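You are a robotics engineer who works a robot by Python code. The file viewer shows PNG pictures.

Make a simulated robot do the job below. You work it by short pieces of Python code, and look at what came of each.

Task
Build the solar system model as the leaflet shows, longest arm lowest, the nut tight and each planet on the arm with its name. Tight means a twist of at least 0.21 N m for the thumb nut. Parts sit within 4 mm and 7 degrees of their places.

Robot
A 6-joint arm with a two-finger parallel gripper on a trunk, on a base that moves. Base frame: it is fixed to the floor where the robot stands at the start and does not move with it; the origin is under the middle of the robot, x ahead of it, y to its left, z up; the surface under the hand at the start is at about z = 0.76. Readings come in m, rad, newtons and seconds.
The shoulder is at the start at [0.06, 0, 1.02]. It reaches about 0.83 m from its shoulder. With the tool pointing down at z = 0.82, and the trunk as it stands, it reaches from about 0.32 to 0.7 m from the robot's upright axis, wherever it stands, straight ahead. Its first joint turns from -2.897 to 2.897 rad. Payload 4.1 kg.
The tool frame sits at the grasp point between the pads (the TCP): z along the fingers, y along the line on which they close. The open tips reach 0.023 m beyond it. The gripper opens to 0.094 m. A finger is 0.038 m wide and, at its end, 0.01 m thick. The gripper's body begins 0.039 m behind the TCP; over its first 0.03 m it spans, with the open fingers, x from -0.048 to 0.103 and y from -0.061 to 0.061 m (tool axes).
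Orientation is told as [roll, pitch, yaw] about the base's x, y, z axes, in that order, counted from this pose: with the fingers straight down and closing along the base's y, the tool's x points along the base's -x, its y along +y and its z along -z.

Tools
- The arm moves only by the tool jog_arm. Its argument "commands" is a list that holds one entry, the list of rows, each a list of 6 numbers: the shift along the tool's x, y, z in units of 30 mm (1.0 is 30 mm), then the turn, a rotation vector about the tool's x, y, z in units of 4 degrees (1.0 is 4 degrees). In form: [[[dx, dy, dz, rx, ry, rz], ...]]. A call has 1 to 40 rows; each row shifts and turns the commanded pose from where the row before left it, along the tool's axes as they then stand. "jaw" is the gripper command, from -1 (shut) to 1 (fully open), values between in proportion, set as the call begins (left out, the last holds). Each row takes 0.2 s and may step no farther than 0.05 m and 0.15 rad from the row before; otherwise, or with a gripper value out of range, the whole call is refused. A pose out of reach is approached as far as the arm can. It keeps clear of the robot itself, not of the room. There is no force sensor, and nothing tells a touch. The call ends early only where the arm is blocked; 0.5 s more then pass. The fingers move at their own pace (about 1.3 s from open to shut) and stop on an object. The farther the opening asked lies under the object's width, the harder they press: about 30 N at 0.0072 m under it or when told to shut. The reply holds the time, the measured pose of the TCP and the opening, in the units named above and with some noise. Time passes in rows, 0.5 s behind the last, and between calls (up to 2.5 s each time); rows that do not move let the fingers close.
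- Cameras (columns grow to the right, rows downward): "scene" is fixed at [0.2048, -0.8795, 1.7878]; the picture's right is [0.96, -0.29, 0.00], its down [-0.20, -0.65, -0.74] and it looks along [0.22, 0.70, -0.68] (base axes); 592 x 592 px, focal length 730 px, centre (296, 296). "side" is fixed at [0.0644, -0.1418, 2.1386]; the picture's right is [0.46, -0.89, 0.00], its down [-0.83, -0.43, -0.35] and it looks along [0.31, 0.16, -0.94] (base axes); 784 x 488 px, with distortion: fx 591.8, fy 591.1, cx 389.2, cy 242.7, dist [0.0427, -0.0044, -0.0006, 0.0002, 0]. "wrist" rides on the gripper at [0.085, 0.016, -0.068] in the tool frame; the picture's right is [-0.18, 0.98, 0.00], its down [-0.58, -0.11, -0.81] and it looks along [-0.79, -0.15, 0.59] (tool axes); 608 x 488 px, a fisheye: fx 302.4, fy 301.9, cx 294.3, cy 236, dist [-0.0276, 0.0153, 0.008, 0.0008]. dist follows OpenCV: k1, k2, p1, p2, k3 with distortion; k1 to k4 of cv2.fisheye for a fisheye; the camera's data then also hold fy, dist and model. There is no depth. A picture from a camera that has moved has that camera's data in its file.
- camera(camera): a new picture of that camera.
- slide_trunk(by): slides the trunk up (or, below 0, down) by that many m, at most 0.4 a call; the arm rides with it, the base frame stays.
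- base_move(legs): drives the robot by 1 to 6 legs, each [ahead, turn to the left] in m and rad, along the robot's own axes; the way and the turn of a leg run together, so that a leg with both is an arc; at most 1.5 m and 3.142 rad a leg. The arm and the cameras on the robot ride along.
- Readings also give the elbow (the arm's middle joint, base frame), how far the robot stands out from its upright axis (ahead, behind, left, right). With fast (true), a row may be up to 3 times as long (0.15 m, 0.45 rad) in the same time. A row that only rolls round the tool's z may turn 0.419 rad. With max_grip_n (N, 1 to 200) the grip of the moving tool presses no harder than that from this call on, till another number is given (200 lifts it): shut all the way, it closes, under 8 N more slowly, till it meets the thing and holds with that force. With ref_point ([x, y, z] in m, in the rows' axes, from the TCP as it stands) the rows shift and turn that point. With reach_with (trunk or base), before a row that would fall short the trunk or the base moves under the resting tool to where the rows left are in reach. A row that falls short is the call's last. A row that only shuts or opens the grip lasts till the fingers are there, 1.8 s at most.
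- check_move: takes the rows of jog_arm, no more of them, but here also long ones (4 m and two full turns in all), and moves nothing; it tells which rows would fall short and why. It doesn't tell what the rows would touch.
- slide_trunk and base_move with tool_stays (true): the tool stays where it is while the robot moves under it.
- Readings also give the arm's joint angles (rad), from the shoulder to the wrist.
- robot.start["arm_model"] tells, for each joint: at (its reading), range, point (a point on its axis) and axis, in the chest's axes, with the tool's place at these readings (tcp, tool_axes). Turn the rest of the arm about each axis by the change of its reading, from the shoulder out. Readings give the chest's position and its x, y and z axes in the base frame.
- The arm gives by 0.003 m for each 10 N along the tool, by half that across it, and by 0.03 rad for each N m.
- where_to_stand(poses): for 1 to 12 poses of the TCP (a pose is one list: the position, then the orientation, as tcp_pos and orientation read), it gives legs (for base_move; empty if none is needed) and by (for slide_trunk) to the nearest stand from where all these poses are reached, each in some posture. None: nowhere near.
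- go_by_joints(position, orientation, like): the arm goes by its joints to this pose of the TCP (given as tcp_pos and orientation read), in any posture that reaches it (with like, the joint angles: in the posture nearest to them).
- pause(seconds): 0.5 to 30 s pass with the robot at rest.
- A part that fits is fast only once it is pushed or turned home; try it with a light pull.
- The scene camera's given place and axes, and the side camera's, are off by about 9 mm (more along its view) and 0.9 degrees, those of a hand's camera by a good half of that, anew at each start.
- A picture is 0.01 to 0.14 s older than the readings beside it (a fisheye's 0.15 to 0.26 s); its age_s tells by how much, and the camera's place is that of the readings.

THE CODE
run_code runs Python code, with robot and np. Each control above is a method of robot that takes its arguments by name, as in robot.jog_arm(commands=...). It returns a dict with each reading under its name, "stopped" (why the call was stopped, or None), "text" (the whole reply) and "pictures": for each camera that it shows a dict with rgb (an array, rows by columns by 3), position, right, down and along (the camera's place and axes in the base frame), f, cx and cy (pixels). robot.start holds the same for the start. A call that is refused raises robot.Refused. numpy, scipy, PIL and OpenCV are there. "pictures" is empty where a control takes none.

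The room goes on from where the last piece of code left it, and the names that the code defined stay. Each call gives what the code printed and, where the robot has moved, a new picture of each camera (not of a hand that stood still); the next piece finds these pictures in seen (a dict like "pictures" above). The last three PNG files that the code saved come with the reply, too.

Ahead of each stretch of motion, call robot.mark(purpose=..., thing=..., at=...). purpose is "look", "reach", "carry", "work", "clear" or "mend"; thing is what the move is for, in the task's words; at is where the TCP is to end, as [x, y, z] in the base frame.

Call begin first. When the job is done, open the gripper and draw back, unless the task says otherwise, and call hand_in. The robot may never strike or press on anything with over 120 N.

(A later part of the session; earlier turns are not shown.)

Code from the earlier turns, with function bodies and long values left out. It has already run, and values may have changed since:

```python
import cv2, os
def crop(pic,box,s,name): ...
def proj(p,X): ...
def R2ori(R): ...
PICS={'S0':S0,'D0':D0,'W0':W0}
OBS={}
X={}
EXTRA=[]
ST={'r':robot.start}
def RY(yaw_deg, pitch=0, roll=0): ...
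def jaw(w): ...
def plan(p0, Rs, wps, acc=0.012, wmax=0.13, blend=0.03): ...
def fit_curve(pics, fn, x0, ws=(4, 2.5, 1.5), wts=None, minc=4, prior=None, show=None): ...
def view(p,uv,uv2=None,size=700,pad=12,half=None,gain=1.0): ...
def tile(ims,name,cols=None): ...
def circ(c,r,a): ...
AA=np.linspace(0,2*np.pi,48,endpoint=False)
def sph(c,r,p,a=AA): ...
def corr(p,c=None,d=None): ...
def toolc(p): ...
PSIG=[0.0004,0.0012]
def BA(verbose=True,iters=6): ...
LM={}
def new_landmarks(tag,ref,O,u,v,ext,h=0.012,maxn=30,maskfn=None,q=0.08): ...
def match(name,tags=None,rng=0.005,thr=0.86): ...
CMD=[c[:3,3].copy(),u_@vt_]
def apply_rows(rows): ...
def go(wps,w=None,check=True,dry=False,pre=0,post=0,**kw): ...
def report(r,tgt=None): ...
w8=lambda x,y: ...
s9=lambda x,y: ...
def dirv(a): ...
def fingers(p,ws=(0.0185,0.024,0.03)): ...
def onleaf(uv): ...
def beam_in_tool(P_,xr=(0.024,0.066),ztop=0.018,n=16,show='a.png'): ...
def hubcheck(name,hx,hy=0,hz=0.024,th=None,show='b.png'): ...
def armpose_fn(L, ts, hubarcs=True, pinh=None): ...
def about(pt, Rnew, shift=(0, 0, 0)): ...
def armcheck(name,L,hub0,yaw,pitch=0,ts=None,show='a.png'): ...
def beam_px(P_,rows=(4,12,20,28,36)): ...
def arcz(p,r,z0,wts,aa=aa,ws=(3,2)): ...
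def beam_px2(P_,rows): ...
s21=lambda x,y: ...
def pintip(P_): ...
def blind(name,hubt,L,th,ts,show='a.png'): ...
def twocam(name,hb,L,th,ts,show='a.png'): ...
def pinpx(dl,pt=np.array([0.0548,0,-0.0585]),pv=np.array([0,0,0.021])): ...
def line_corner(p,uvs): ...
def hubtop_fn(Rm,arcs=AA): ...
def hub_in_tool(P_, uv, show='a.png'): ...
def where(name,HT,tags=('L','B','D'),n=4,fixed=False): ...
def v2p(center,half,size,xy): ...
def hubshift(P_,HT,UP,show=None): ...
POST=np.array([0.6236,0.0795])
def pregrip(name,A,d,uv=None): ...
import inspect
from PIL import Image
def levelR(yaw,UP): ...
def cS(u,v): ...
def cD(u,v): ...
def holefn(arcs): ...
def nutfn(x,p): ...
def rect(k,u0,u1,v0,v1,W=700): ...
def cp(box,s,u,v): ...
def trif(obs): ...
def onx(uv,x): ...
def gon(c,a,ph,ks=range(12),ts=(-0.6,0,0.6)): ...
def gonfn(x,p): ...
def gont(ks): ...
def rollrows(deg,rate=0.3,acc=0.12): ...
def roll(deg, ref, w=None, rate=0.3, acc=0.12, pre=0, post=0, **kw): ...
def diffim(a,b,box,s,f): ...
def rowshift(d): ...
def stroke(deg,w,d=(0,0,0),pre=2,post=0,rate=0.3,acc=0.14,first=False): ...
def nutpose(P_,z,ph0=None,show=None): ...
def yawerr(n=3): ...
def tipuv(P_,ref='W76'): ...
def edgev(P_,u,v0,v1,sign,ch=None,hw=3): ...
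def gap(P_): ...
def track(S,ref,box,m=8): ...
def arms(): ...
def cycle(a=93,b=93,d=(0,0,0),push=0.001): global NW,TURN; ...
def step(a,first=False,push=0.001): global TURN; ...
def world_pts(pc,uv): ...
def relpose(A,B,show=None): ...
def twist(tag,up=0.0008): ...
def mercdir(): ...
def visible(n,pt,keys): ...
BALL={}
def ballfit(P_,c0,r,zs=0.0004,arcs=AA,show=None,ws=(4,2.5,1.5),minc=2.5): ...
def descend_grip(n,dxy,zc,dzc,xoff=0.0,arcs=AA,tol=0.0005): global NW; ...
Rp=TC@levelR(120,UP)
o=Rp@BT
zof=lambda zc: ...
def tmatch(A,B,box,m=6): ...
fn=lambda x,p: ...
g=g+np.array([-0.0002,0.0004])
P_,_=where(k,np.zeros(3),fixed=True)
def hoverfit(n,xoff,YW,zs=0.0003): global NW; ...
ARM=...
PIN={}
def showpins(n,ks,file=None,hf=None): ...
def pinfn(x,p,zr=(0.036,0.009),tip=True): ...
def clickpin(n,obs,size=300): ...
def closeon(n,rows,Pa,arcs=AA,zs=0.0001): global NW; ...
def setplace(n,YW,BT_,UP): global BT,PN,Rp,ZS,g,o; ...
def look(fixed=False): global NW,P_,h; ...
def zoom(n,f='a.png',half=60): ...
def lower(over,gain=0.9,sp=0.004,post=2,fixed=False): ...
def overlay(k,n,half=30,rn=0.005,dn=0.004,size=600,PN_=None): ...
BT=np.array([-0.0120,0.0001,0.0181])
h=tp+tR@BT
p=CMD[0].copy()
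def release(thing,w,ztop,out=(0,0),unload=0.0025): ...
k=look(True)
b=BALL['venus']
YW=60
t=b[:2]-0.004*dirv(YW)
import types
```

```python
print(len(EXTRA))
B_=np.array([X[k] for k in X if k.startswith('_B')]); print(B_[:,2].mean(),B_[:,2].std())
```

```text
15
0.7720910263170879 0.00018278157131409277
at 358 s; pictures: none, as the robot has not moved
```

```python
def labelmask(ref):
    pc=corr(PICS[ref])
    def f(G):
        uv=proj(pc,G.reshape(-1,3)).reshape(G.shape[0],G.shape[1],2).astype(np.float32); im=cv2.remap(pc['rgb'],uv[...,0],uv[...,1],cv2.INTER_LINEAR).astype(float)
        w=(im[...,2]>0.72*im[...,0])&(im.mean(2)>105); w=cv2.morphologyEx(w.astype(np.uint8),cv2.MORPH_CLOSE,np.ones((5,5),np.uint8)); m=cv2.dilate(w,np.ones((9,9),np.uint8))>0
        d=G-pc['position']; d/=np.linalg.norm(d,axis=2,keepdims=True)
        for n,b in list(BALL.items())+[('ring',[0.59,-0.11,0.78,0.026])]:
            c=np.array(b[:3])-pc['position']; m&=np.linalg.norm(np.cross(d,c),axis=2)>b[3]+0.004
        return m
    return f
for ref in ('W110','W121'):
    print(new_landmarks('B',ref,[0.385,-0.25,0.7721],np.array([1.,0,0]),np.array([0,1.,0]),(0,0.23,0,0.18),h=0.005,maxn=24,maskfn=labelmask(ref),q=0.1))
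for k in ('W0','W100','W101','W110','W111','W112','W121','W74','W62'): print(k,match(k,tags=('B',),rng=0.003))
BA(0,4)
nb=[k for k in X if k.startswith(('_BW110','_BW121'))]
print([(k[2:],len(OBS[k]),round(X[k][2],4)) for k in nb])
tp,tR=toolc(P_:=PICS['W121']); print(tp,P_['dpose'])
x,q=fit_curve(P_,lambda x,p: sph(x[:3],x[3],p),[0.4175,-0.2185,0.7848,0.009],ws=(4,2.5,1.5),minc=3,prior=[1,1,0.0002,0.0005]); print(x,q)
```

```text
18
9
W0 10
W100 7
W101 3
W110 6
W111 17
W112 18
W121 5
W74 5
W62 5
[('W110_0', 4, np.float64(0.7721)), ('W110_1', 1, np.float64(0.7721)), ('W110_2', 3, np.float64(0.7721)), ('W110_3', 3, np.float64(0.7723)), ('W110_4', 3, np.float64(0.7721)), ('W110_5', 3, np.float64(0.7722)), ('W110_6', 5, np.float64(0.7723)), ('W110_7', 4, np.float64(0.7722)), ('W110_8', 5, np.float64(0.7723)), ('W110_9', 3, np.float64(0.7724)), ('W110_10', 5, np.float64(0.7722)), ('W110_11', 3, np.float64(0.7722)), ('W110_12', 4, np.float64(0.7727)), ('W110_13', 1, np.float64(0.7721)), ('W110_14', 2, np.float64(0.772)), ('W110_15', 3, np.float64(0.7724)), ('W110_16', 3, np.float64(0.7721)), ('W110_17', 1, np.float64(0.7721)), ('W121_0', 5, np.float64(0.7721)), ('W121_1', 5, np.float64(0.7723)), ('W121_2', 1, np.float64(0.7721)), ('W121_3', 2, np.float64(0.7721)), ('W121_4', 1, np.float64(0.7721)), ('W121_5', 1, np.float64(0.7721)), ('W121_6', 2, np.float64(0.7723)), ('W121_7', 2, np.float64(0.7718)), ('W121_8', 1, np.float64(0.7721))]
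[ 0.4135 -0.2241  0.8379] [-0.0002 -0.0004 -0.0014 -0.0013  0.003   0.0015]
[ 0.4175 -0.2182  0.7848  0.009 ] (0.09, 47)
at 358 s; pictures: none, as the robot has not moved
```

```python
BALL['venus']=np.array([0.4174,-0.2184,0.7848,0.009])
dxy=BALL['venus'][:2]-0.004*dirv(60)-tp[:2]
rows,Pa,xa=descend_grip('venus',dxy,0.7848+0.0175,0.0025)
xa2,q=ballfit(Pa,toolc(Pa)[1].T@(BALL['venus'][:3]-toolc(Pa)[0]),0.009,zs=0.0001,arcs=np.radians(np.arange(125,416,7.5))); print(np.round(xa2*1000,2),q)
Pb,c0,x,UP=closeon('venus',rows,Pa,arcs=np.radians(np.arange(125,320,7.5)))
```

```text
t 359.2 pos [ 0.4172 -0.2218  0.802 ] ori [-0.41 -0.08 60.21] open 0.0302 | err mm [ 0.29 -1.77  2.24] deg [-0.13 -0.4   0.2 ] q [1.497, 0.628, 0.0, 1.983, 0.01, 0.525, -1.967] chest z 1.0195
W122 9 expected [-2.91  1.5  17.3 ] seen [-3.01  1.65 17.25] (0.14, 44)
[-3.02  1.64 17.29] (0.13, 39)
t 360.9 pos [ 0.4158 -0.2206  0.8027] ori [-0.41 -0.09 60.06] open 0.0161 | err mm [ 0.29 -1.34  2.94] deg [-0.13 -0.4   0.06] q [1.497, 0.625, 0.0, 1.99, 0.012, 0.522, -1.969] chest z 1.0195
W123 9 expected [-2.47 -0.5  17.25] seen [-2.68  0.14 17.23] (0.16, 26)
at 361 s; pictures: scene, wrist, side, b.png, a.png
```

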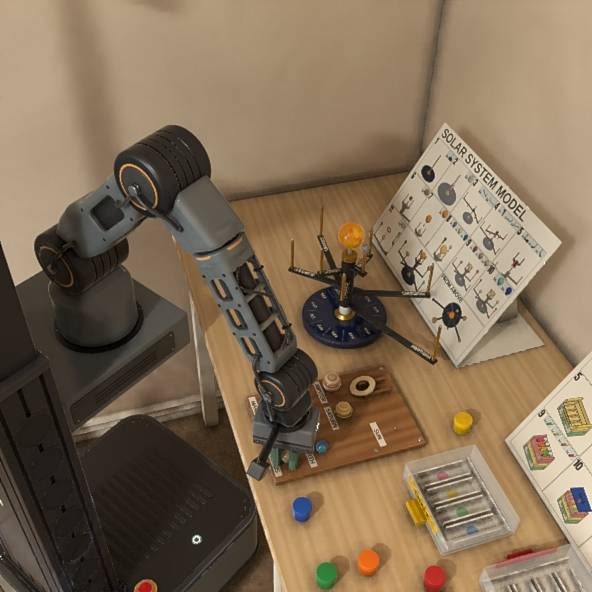

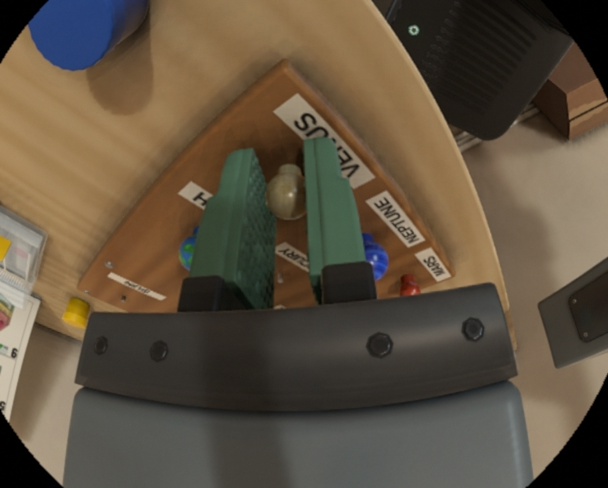

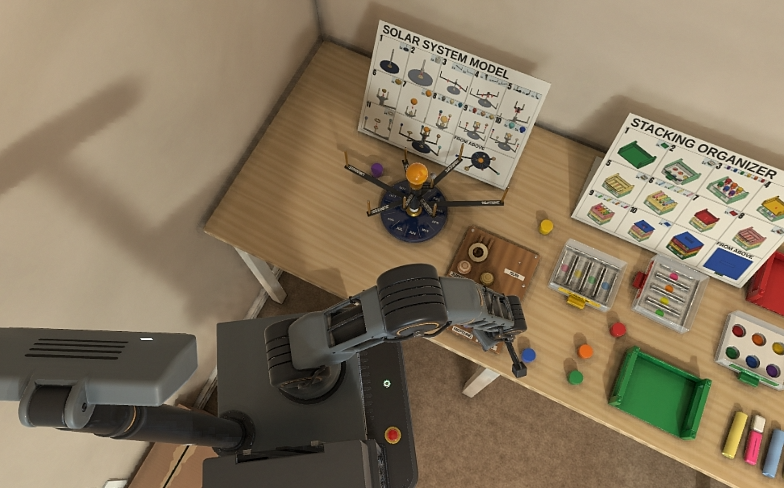

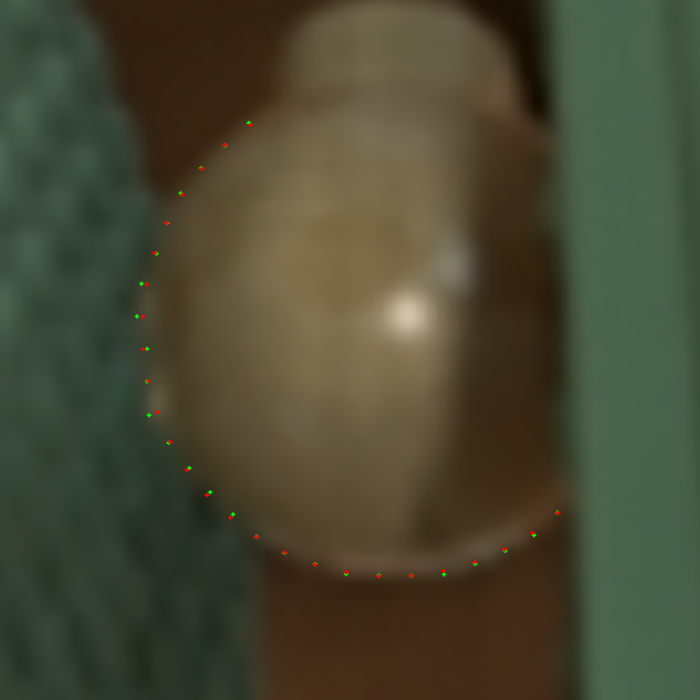

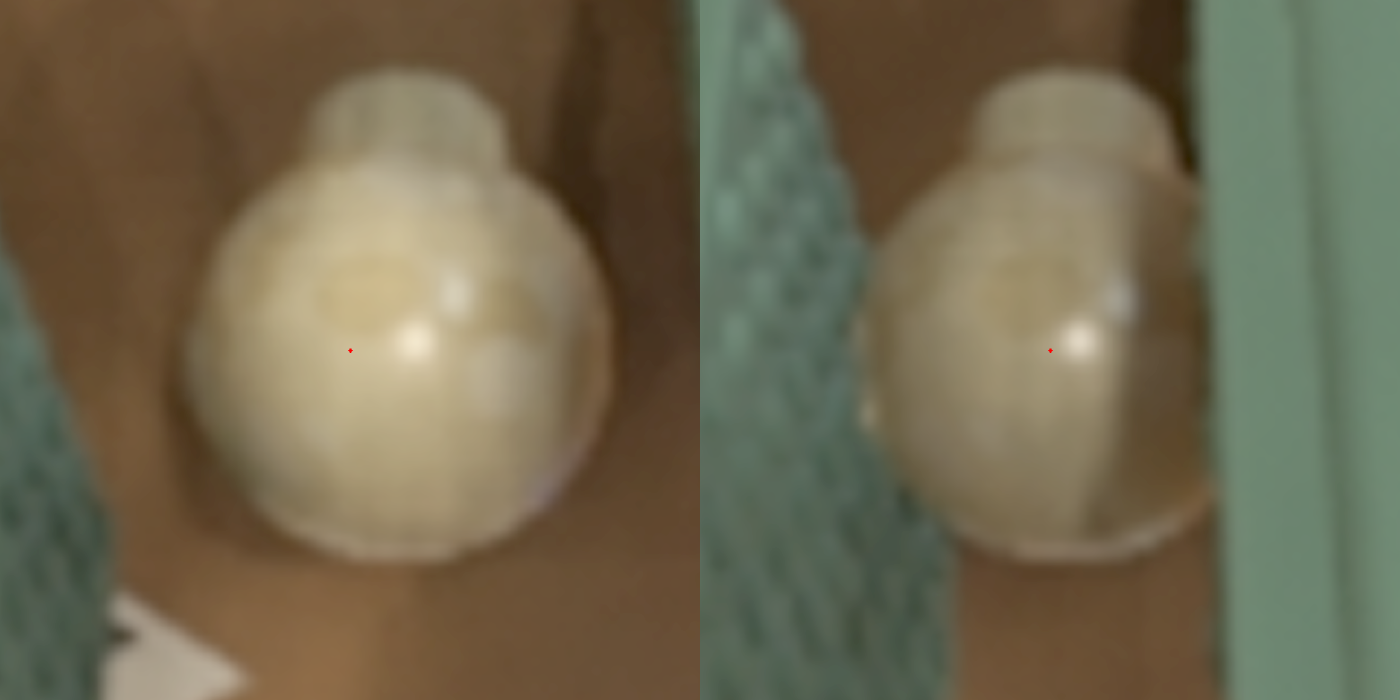

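```python
setplace('venus',10,[-0.0027,0.0001,0.0172],UP)
print(CMD[0],np.degrees(R2ori(CMD[1])),o,g,ZS,zof(ZS))
S=robot.camera(camera='scene')['pictures']['scene']; D=robot.camera(camera='side')['pictures']['side']
Image.fromarray(S['rgb']).resize((1184,1184),Image.BICUBIC).save('a.png'); Image.fromarray(D['rgb']).resize((1568,976),Image.BICUBIC).save('b.png')
print(ST['r']['joints'] if 'joints' in ST['r'] else ST['r'].keys())
```

```text
[ 0.4155 -0.2192  0.7998] [ 0.  0. 60.] [ 0.0026  0.0005 -0.0172] [0.5682 0.0831] 0.955487001506315 0.9726973645659562
dict_keys(['stopped', 'text', 'time', 'tcp_pos', 'orientation', 'opening', 'joint angles', 'elbow', "joints allow a turn about the tool's z of", 'trunk travel left (down, up)', 'robot x, y, heading', 'stands out', 'chest position', 'chest axes', 'pictures'])
at 361 s; pictures: a.png, b.png
```

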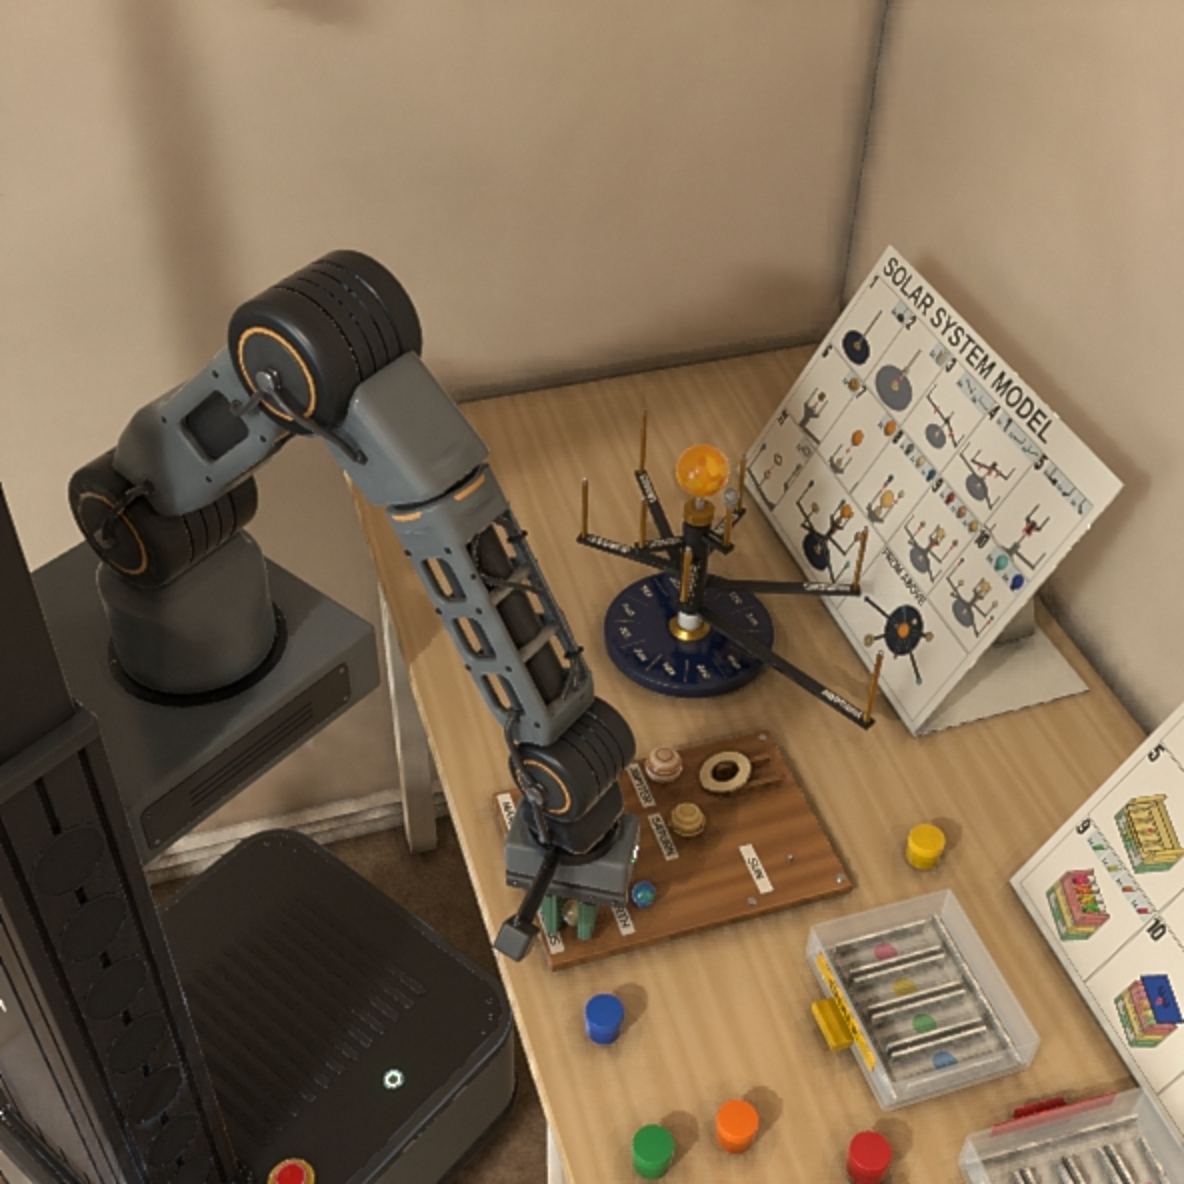

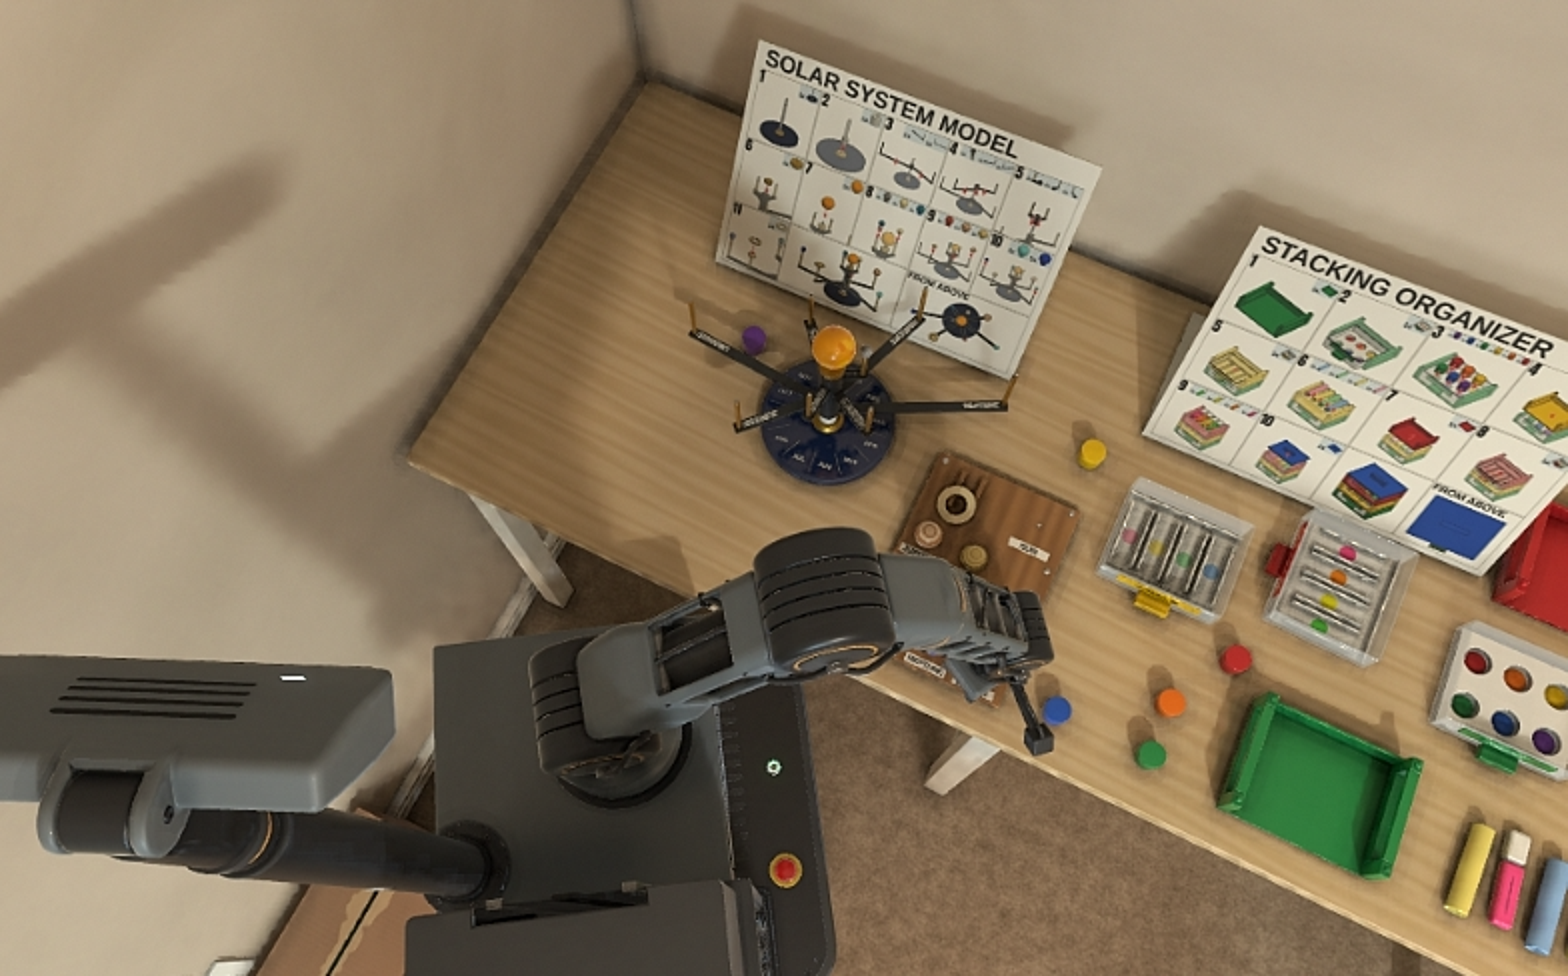

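```python
p=CMD[0].copy(); zh=zof(ZS+0.013)-0.002
robot.mark(purpose='carry',thing='Venus',at=[float(g[0]),float(g[1]),float(zof(ZS))])
r=go([(p+[0,0,0.014],None,0.008,0.004),(p+[0.005,0.015,0.075],None,0.035,0.03),(np.array([0.50,0.055,zh+0.006]),Rp,0.04,0.04),(np.array([g[0],g[1],zh]),Rp,0.02)],post=2)
k=look(True); zoom('venus'); Image.fromarray(overlay(k,'venus',half=45,size=900,rn=0.0047)).save('b.png')
```

```text
t 365.0 pos [0.5658 0.0831 0.9854] ori [-0.46  0.09 10.25] open 0.0161 | err mm [-2.41  0.04  1.69] deg [-0.29 -0.18  0.25] q [0.641, 0.223, 0.0, 1.927, -0.009, 0.988, -0.227] chest z 1.0195
W124 11 ori [-0.4   0.03 10.15] off pin mm [-2.07  0.07] over seat 12.83 kin [-0.3 -0.1 -0.1]
at 365 s; pictures: scene, wrist, side, a.png, b.png
```

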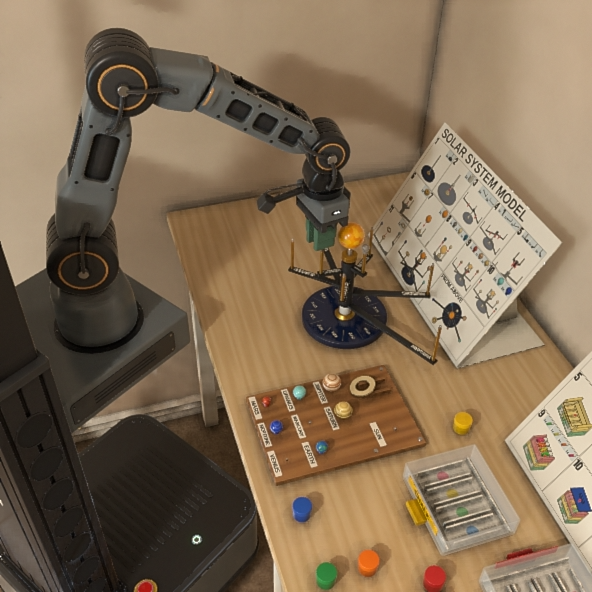

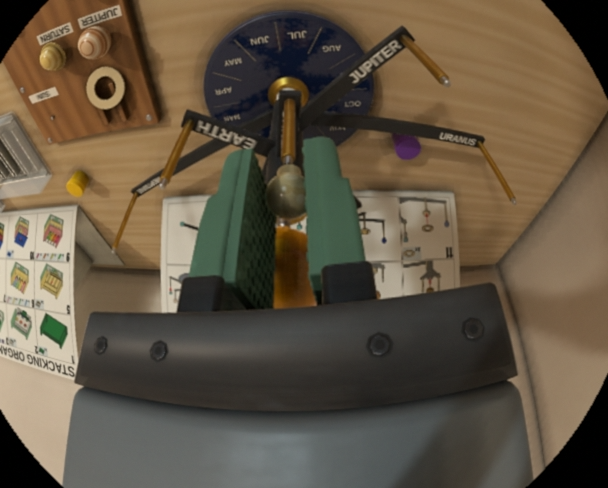

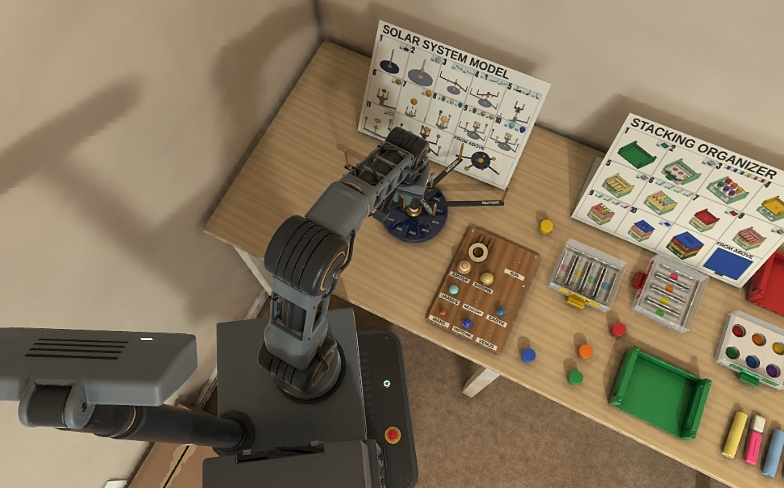

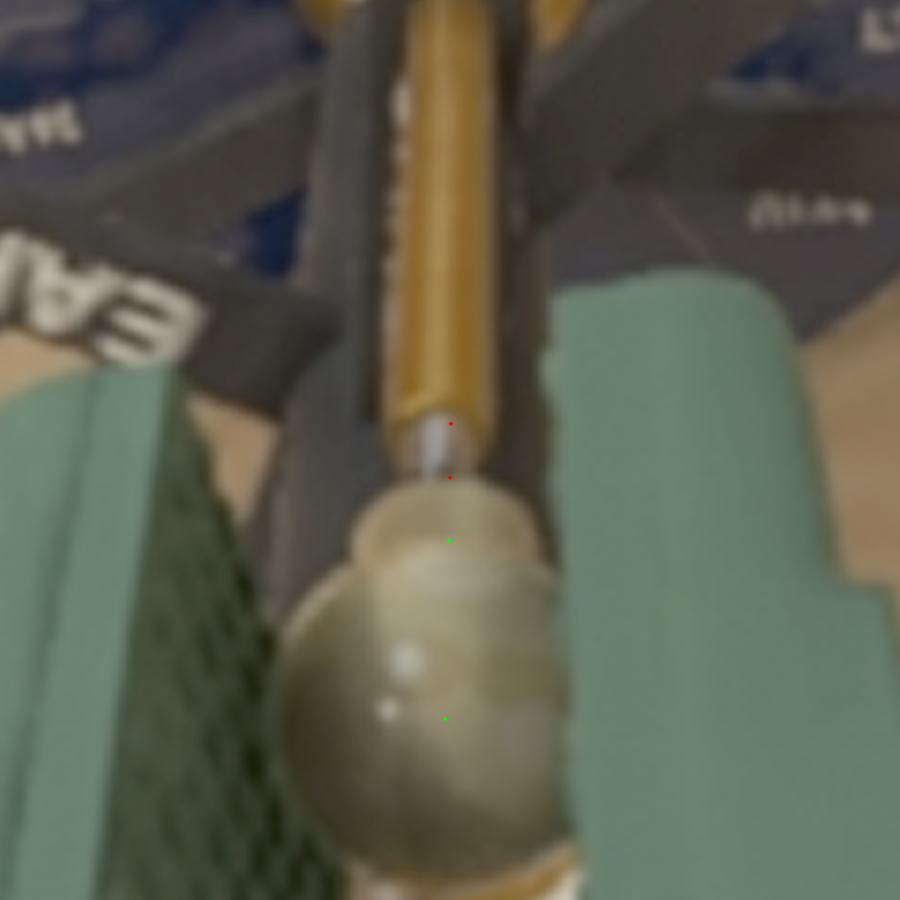

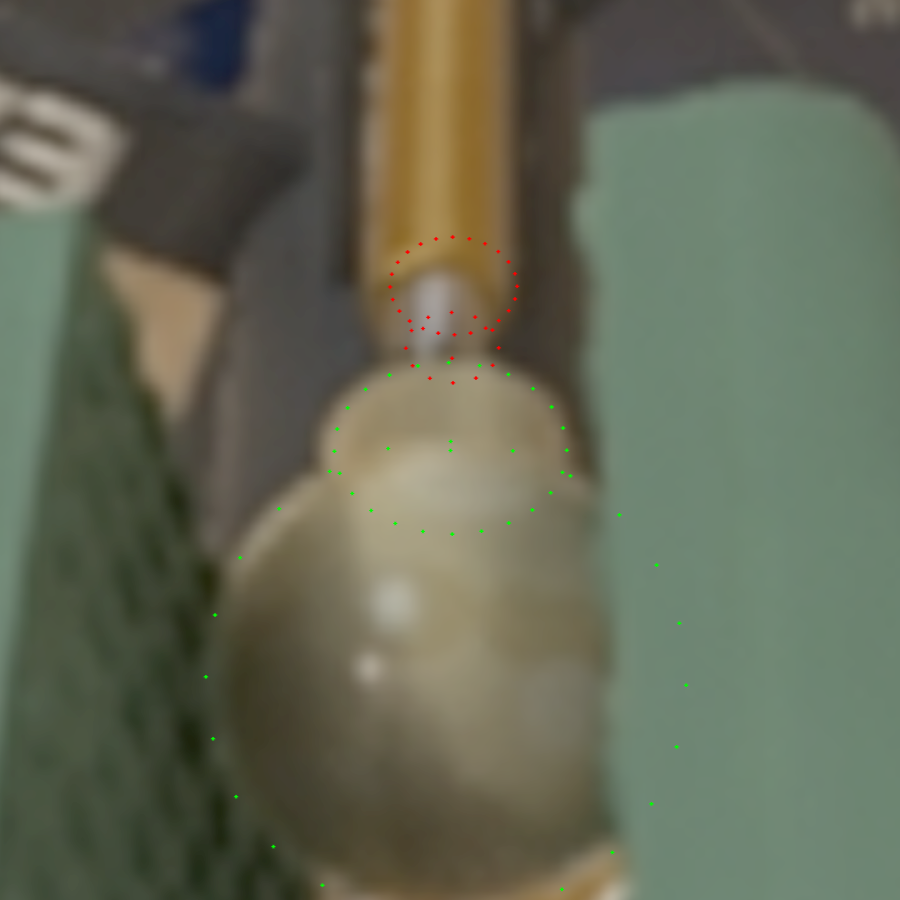

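```python
print([k for k in PICS if k[0]=='W'][-32:])
print(ARM)
def seenin(n,ks):
    out=[]
    for k in ks:
        pc=corr(PICS[k]); uv=proj(pc,PIN[n][None])[0]; d=PIN[n]-pc['position']
        if d@pc['along']>0 and 10<uv[0]<pc['rgb'].shape[1]-10 and 10<uv[1]<(330 if k[0]=='W' else 600): out.append((k,np.round(uv).astype(int).tolist(),round(float(np.linalg.norm(d)),3)))
    return out
KS=['Wb1507']+['W%d'%i for i in range(100,125) if 'W%d'%i in PICS]
print(seenin('venus',KS))
```

```text
['W97', 'Wa1476', 'Wb1476', 'W98', 'Wt1507', 'Wa1507', 'Wb1507', 'W100', 'W101', 'W102', 'W103', 'W104', 'W105', 'W106', 'W107', 'W108', 'W109', 'W110', 'W111', 'W112', 'W113', 'W114', 'W115', 'W116', 'W117', 'W118', 'W119', 'W120', 'W121', 'W122', 'W123', 'W124']
{'neptune': (0.2137, 297, 0, 0.0915), 'uranus': (0.192, 86.9, 1, 0.0875), 'saturn': (0.1563, 339.8, 2, 0.082), 'jupiter': (0.117, 137.5, 3, 0.077), 'mars': (0.09, 42, 4, 0.073), 'earth': (0.072, 243, 5, 0.067), 'venus': (0.054, 179, 6, 0.061), 'mercury': (0.036, 297, 7, 0.057)}
[('Wb1507', [383, 288], 0.133), ('W103', [378, 170], 0.162), ('W104', [383, 184], 0.154), ('W105', [384, 185], 0.156), ('W106', [387, 194], 0.15), ('W107', [387, 195], 0.15), ('W108', [387, 194], 0.15), ('W109', [369, 137], 0.185), ('W113', [379, 231], 0.19), ('W114', [384, 241], 0.186), ('W115', [386, 245], 0.184), ('W116', [385, 241], 0.185), ('W117', [384, 242], 0.186), ('W118', [384, 246], 0.185), ('W119', [386, 252], 0.182), ('W120', [380, 222], 0.199), ('W124', [289, 164], 0.131)]
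at 365 s; pictures: none, as the robot has not moved
```

```python
ks=['Wb1507','W103','W104','W106','W109','W113','W114','W119','W120','W124','S110','D110']
tile(showpins('venus',ks),'a.png',cols=4)
```

```text
at 365 s; pictures: a.png
```

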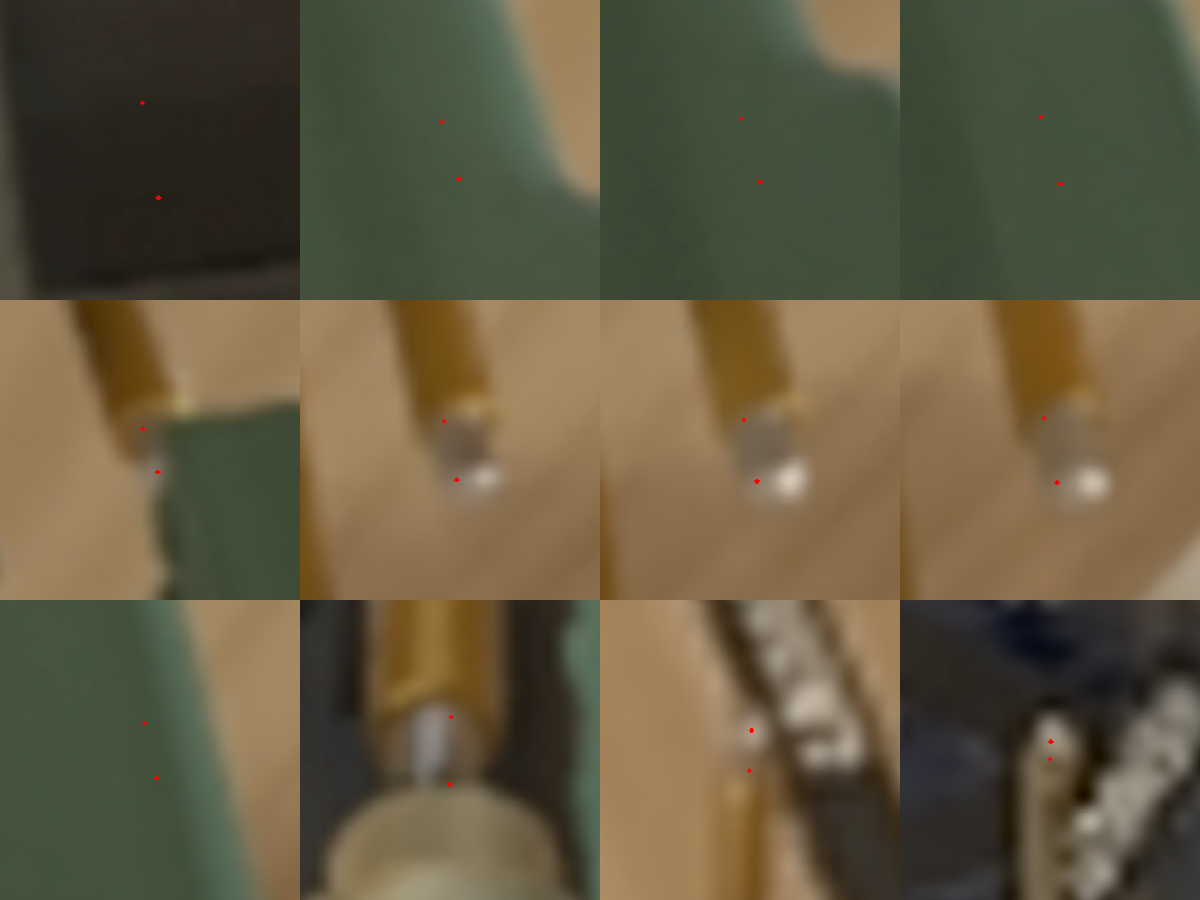

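```python
ks=['W113','W114','W116','W119','W124']
def fnv(x,p): return pinfn(x,p,zr=(0.028,0.008),tip=(p['position'][1]<0.03 or True) and abs(p['position'][0]-PICS['W124']['position'][0])>0.02)
x,q=fit_curve([PICS[k] for k in ks],fnv,PIN['venus'],ws=(3,2,1.2,1),minc=2,prior=[.002,.002,.001],show='a.png'); print(np.round(x,5),q,np.round((x-PIN['venus'])*1000,2), np.hypot(*(x[:2]-POST)))
for k in ks: print(k,np.round(corr(PICS[k])['position'],3))
Image.fromarray(overlay('W124','venus',half=30,size=900,rn=0.0047,PN_=x)).save('b.png')
```

```text
[0.57   0.0833 0.9455] (0.11, 94) [-0.76 -0.33 -1.47] 0.05371441927997314
W113 [ 0.663 -0.039  1.059]
W114 [ 0.665 -0.038  1.051]
W116 [ 0.665 -0.037  1.05 ]
W119 [ 0.665 -0.039  1.043]
W124 [0.487 0.086 1.047]
at 365 s; pictures: b.png
```

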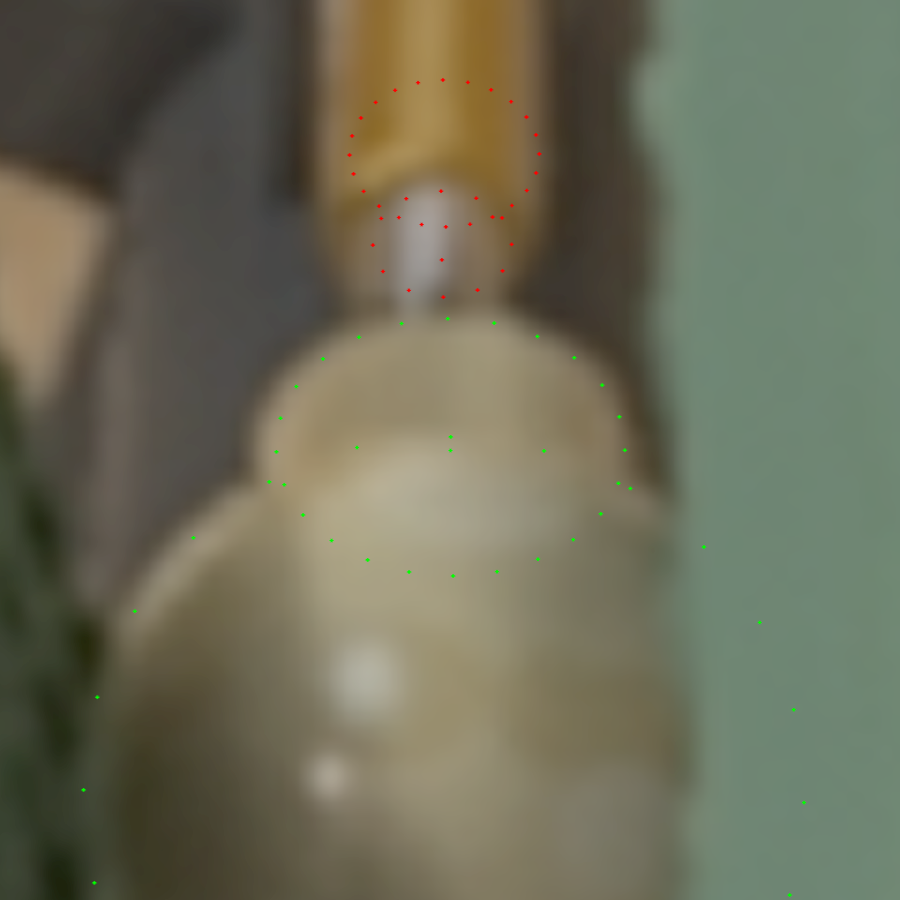

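```python
x,q=fit_curve([PICS[k] for k in ks],lambda x,p:pinfn(x,p,zr=(0.03,0.009),tip=False),[0.57,0.0833,0.9483],ws=(2,1.2,1),minc=2,prior=[.002,.002,.00005]); print(np.round(x,5),q,np.hypot(*(x[:2]-POST)))
PIN['venus']=x; setplace('venus',10,BT,UP)
Image.fromarray(overlay('W124','venus',half=30,size=900,rn=0.0047)).save('b.png')
ims=[]
for k in ['W113','W114','W119','S110']:
    pc=corr(PICS[k]); A=AA[::2]; ims.append(view(pc,proj(pc,np.vstack([circ(x-[0,0,0.005],0.0028,A)[0],circ(x-[0,0,0.0007],0.002,A[::2])[0],x[None]])),size=450,half=14,gain=1.2))
tile(ims,'a.png',cols=2)
print(np.round((h-x)*1000,2))
```

```text
[0.57   0.0833 0.9483] (0.1, 64) 0.05374628808892374
[-1.28  0.39 20.02]
at 365 s; pictures: b.png, a.png
```

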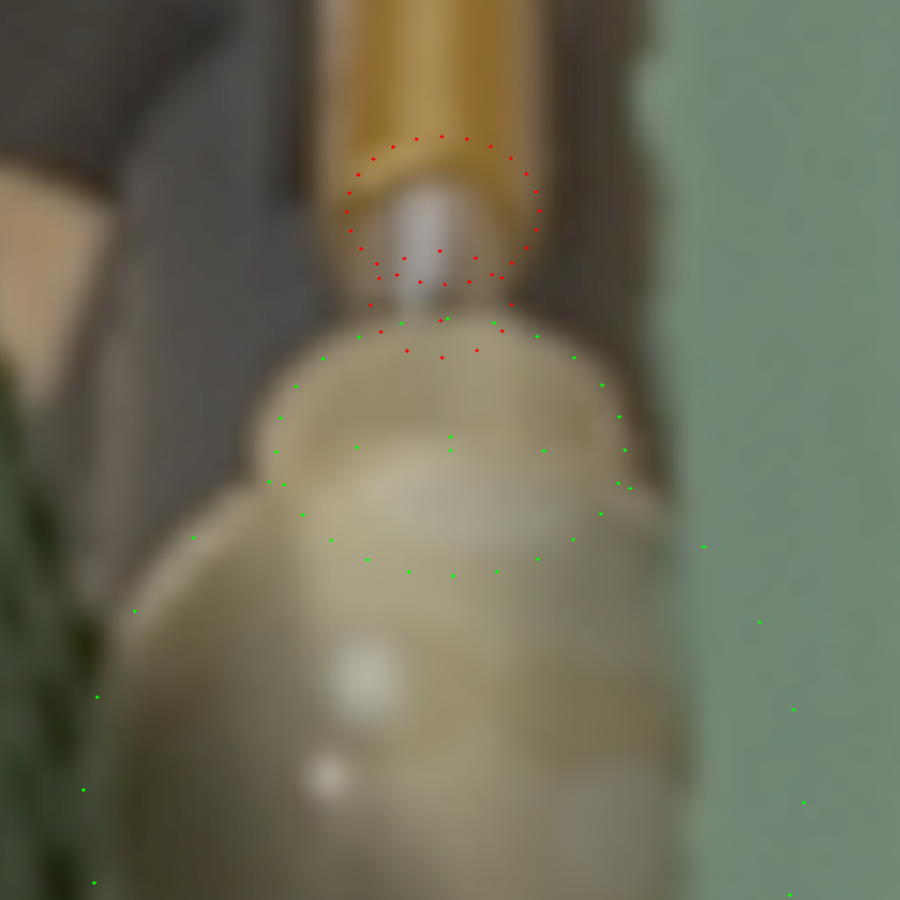

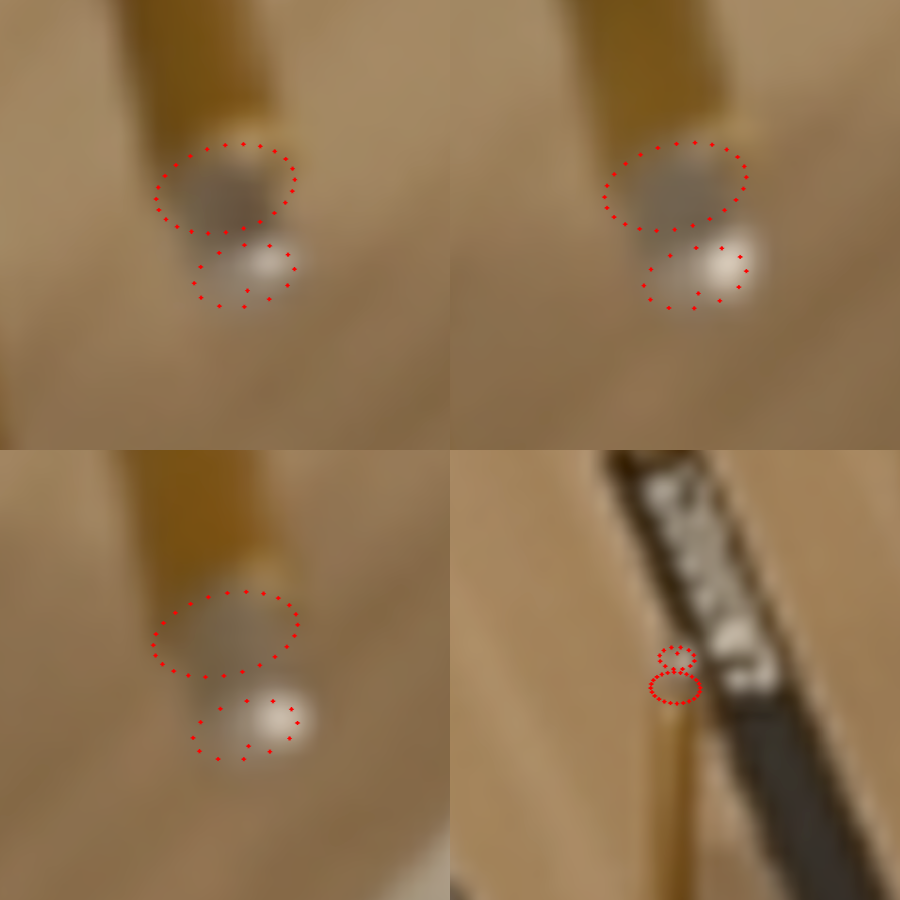

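```python
k=lower(0.006); Image.fromarray(overlay(k,'venus',half=30,size=900,rn=0.0047)).save('b.png')
```

```text
t 365.9 pos [0.5674 0.0829 0.9794] ori [-0.5   0.   10.25] open 0.0161 | err mm [-1.94  0.17  1.27] deg [-0.31 -0.28  0.25] q [0.642, 0.236, 0.0, 1.93, -0.009, 0.974, -0.227] chest z 1.0195
W125 11 ori [-0.42 -0.02 10.16] off pin mm [-0.04  0.07] over seat 5.87 kin [ 0.1  0.  -0.4]
at 366 s; pictures: scene, wrist, side, b.png
```

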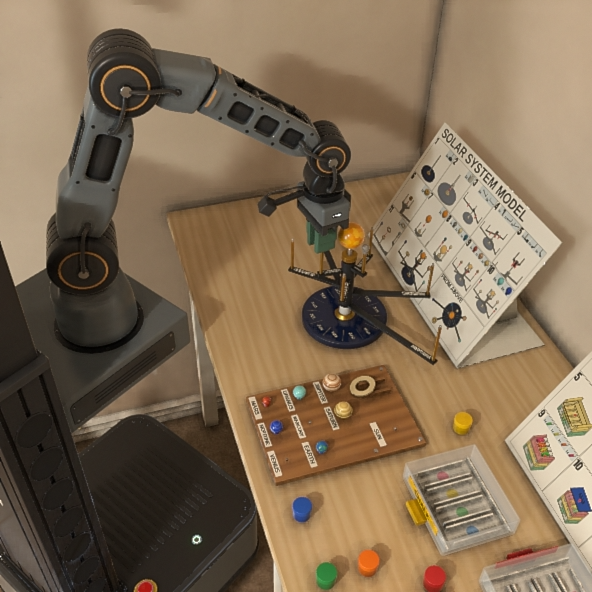

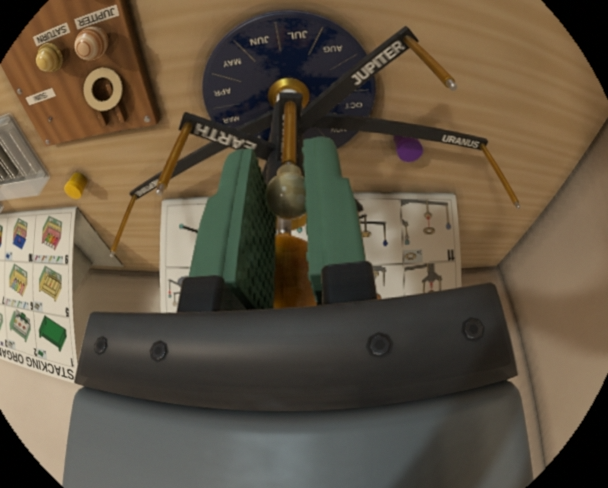

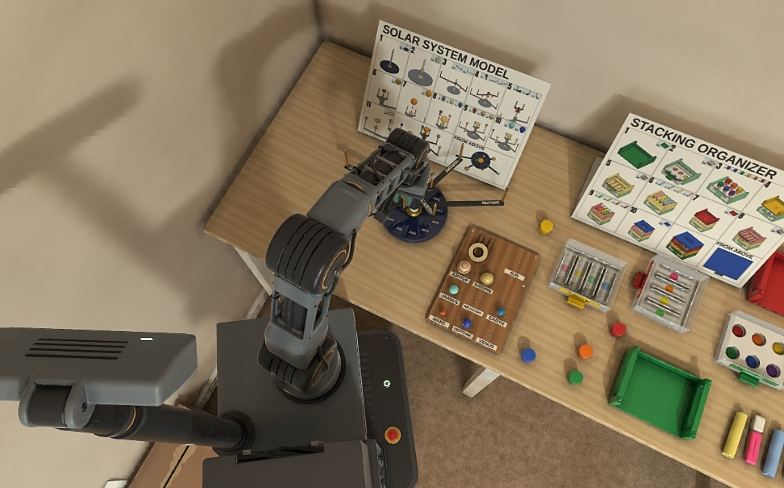

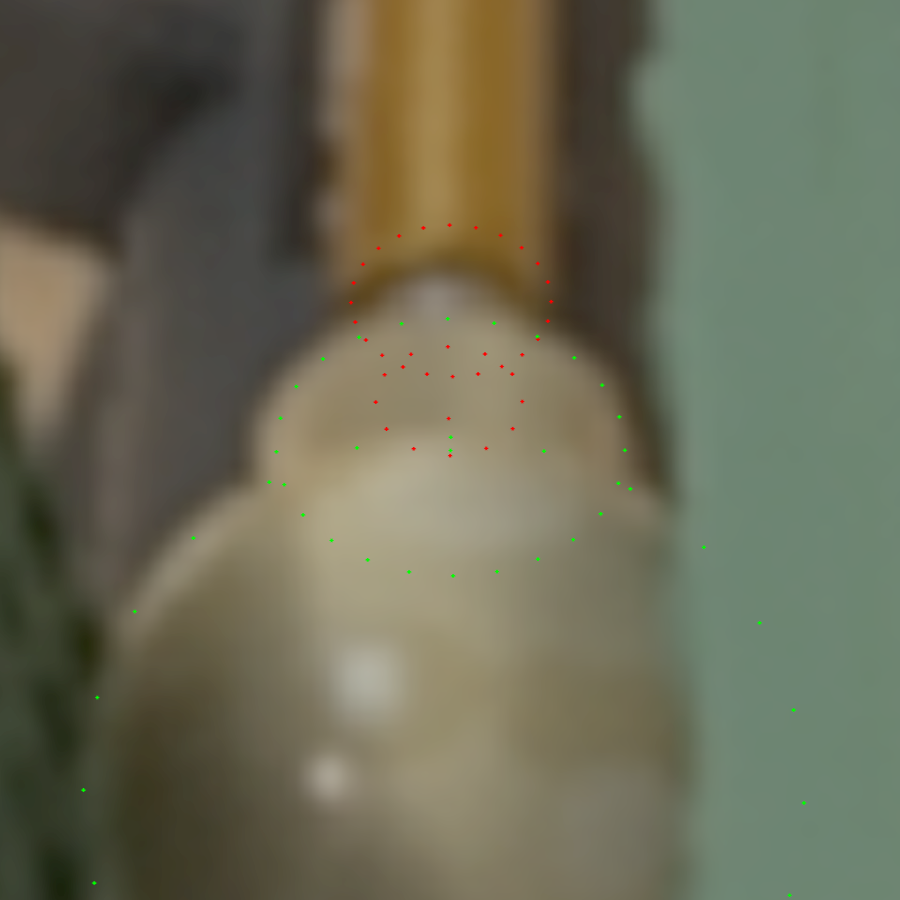

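```python
k=lower(0.002,gain=0.5,sp=0.002); ims=[overlay(k,'venus',half=30,size=600,rn=0.0047)]
if h[2]-ZS<0.003:
    p=CMD[0].copy(); p[2]-=0.0055; go([(p,Rp,0.002)],post=2); k=look(); ims.append(overlay(k,'venus',half=30,size=600,rn=0.0047))
tile(ims,'b.png',cols=2)
```

```text
t 367.0 pos [0.5683 0.0831 0.975 ] ori [-0.41  0.04 10.28] open 0.0161 | err mm [-1.03  0.44  0.65] deg [-0.23 -0.22  0.28] q [0.642, 0.243, 0.0, 1.934, -0.009, 0.962, -0.227] chest z 1.0195
W126 10 ori [-0.41  0.03 10.17] off pin mm [ 0.67 -0.1 ] over seat 1.53 kin [ 0.3  0.4 -0.6]
t 368.1 pos [0.5689 0.0823 0.9732] ori [-0.47 -0.17 10.26] open 0.0161 | err mm [-0.48 -0.4   4.38] deg [-0.25 -0.44  0.26] q [0.642, 0.246, 0.0, 1.937, -0.009, 0.953, -0.227] chest z 1.0196
W127 10 ori [-0.34 -0.07 10.19] off pin mm [ 0.83 -0.15] over seat -0.72 kin [ 0.7 -0.4 -0.1]
at 368 s; pictures: scene, wrist, side, b.png
```

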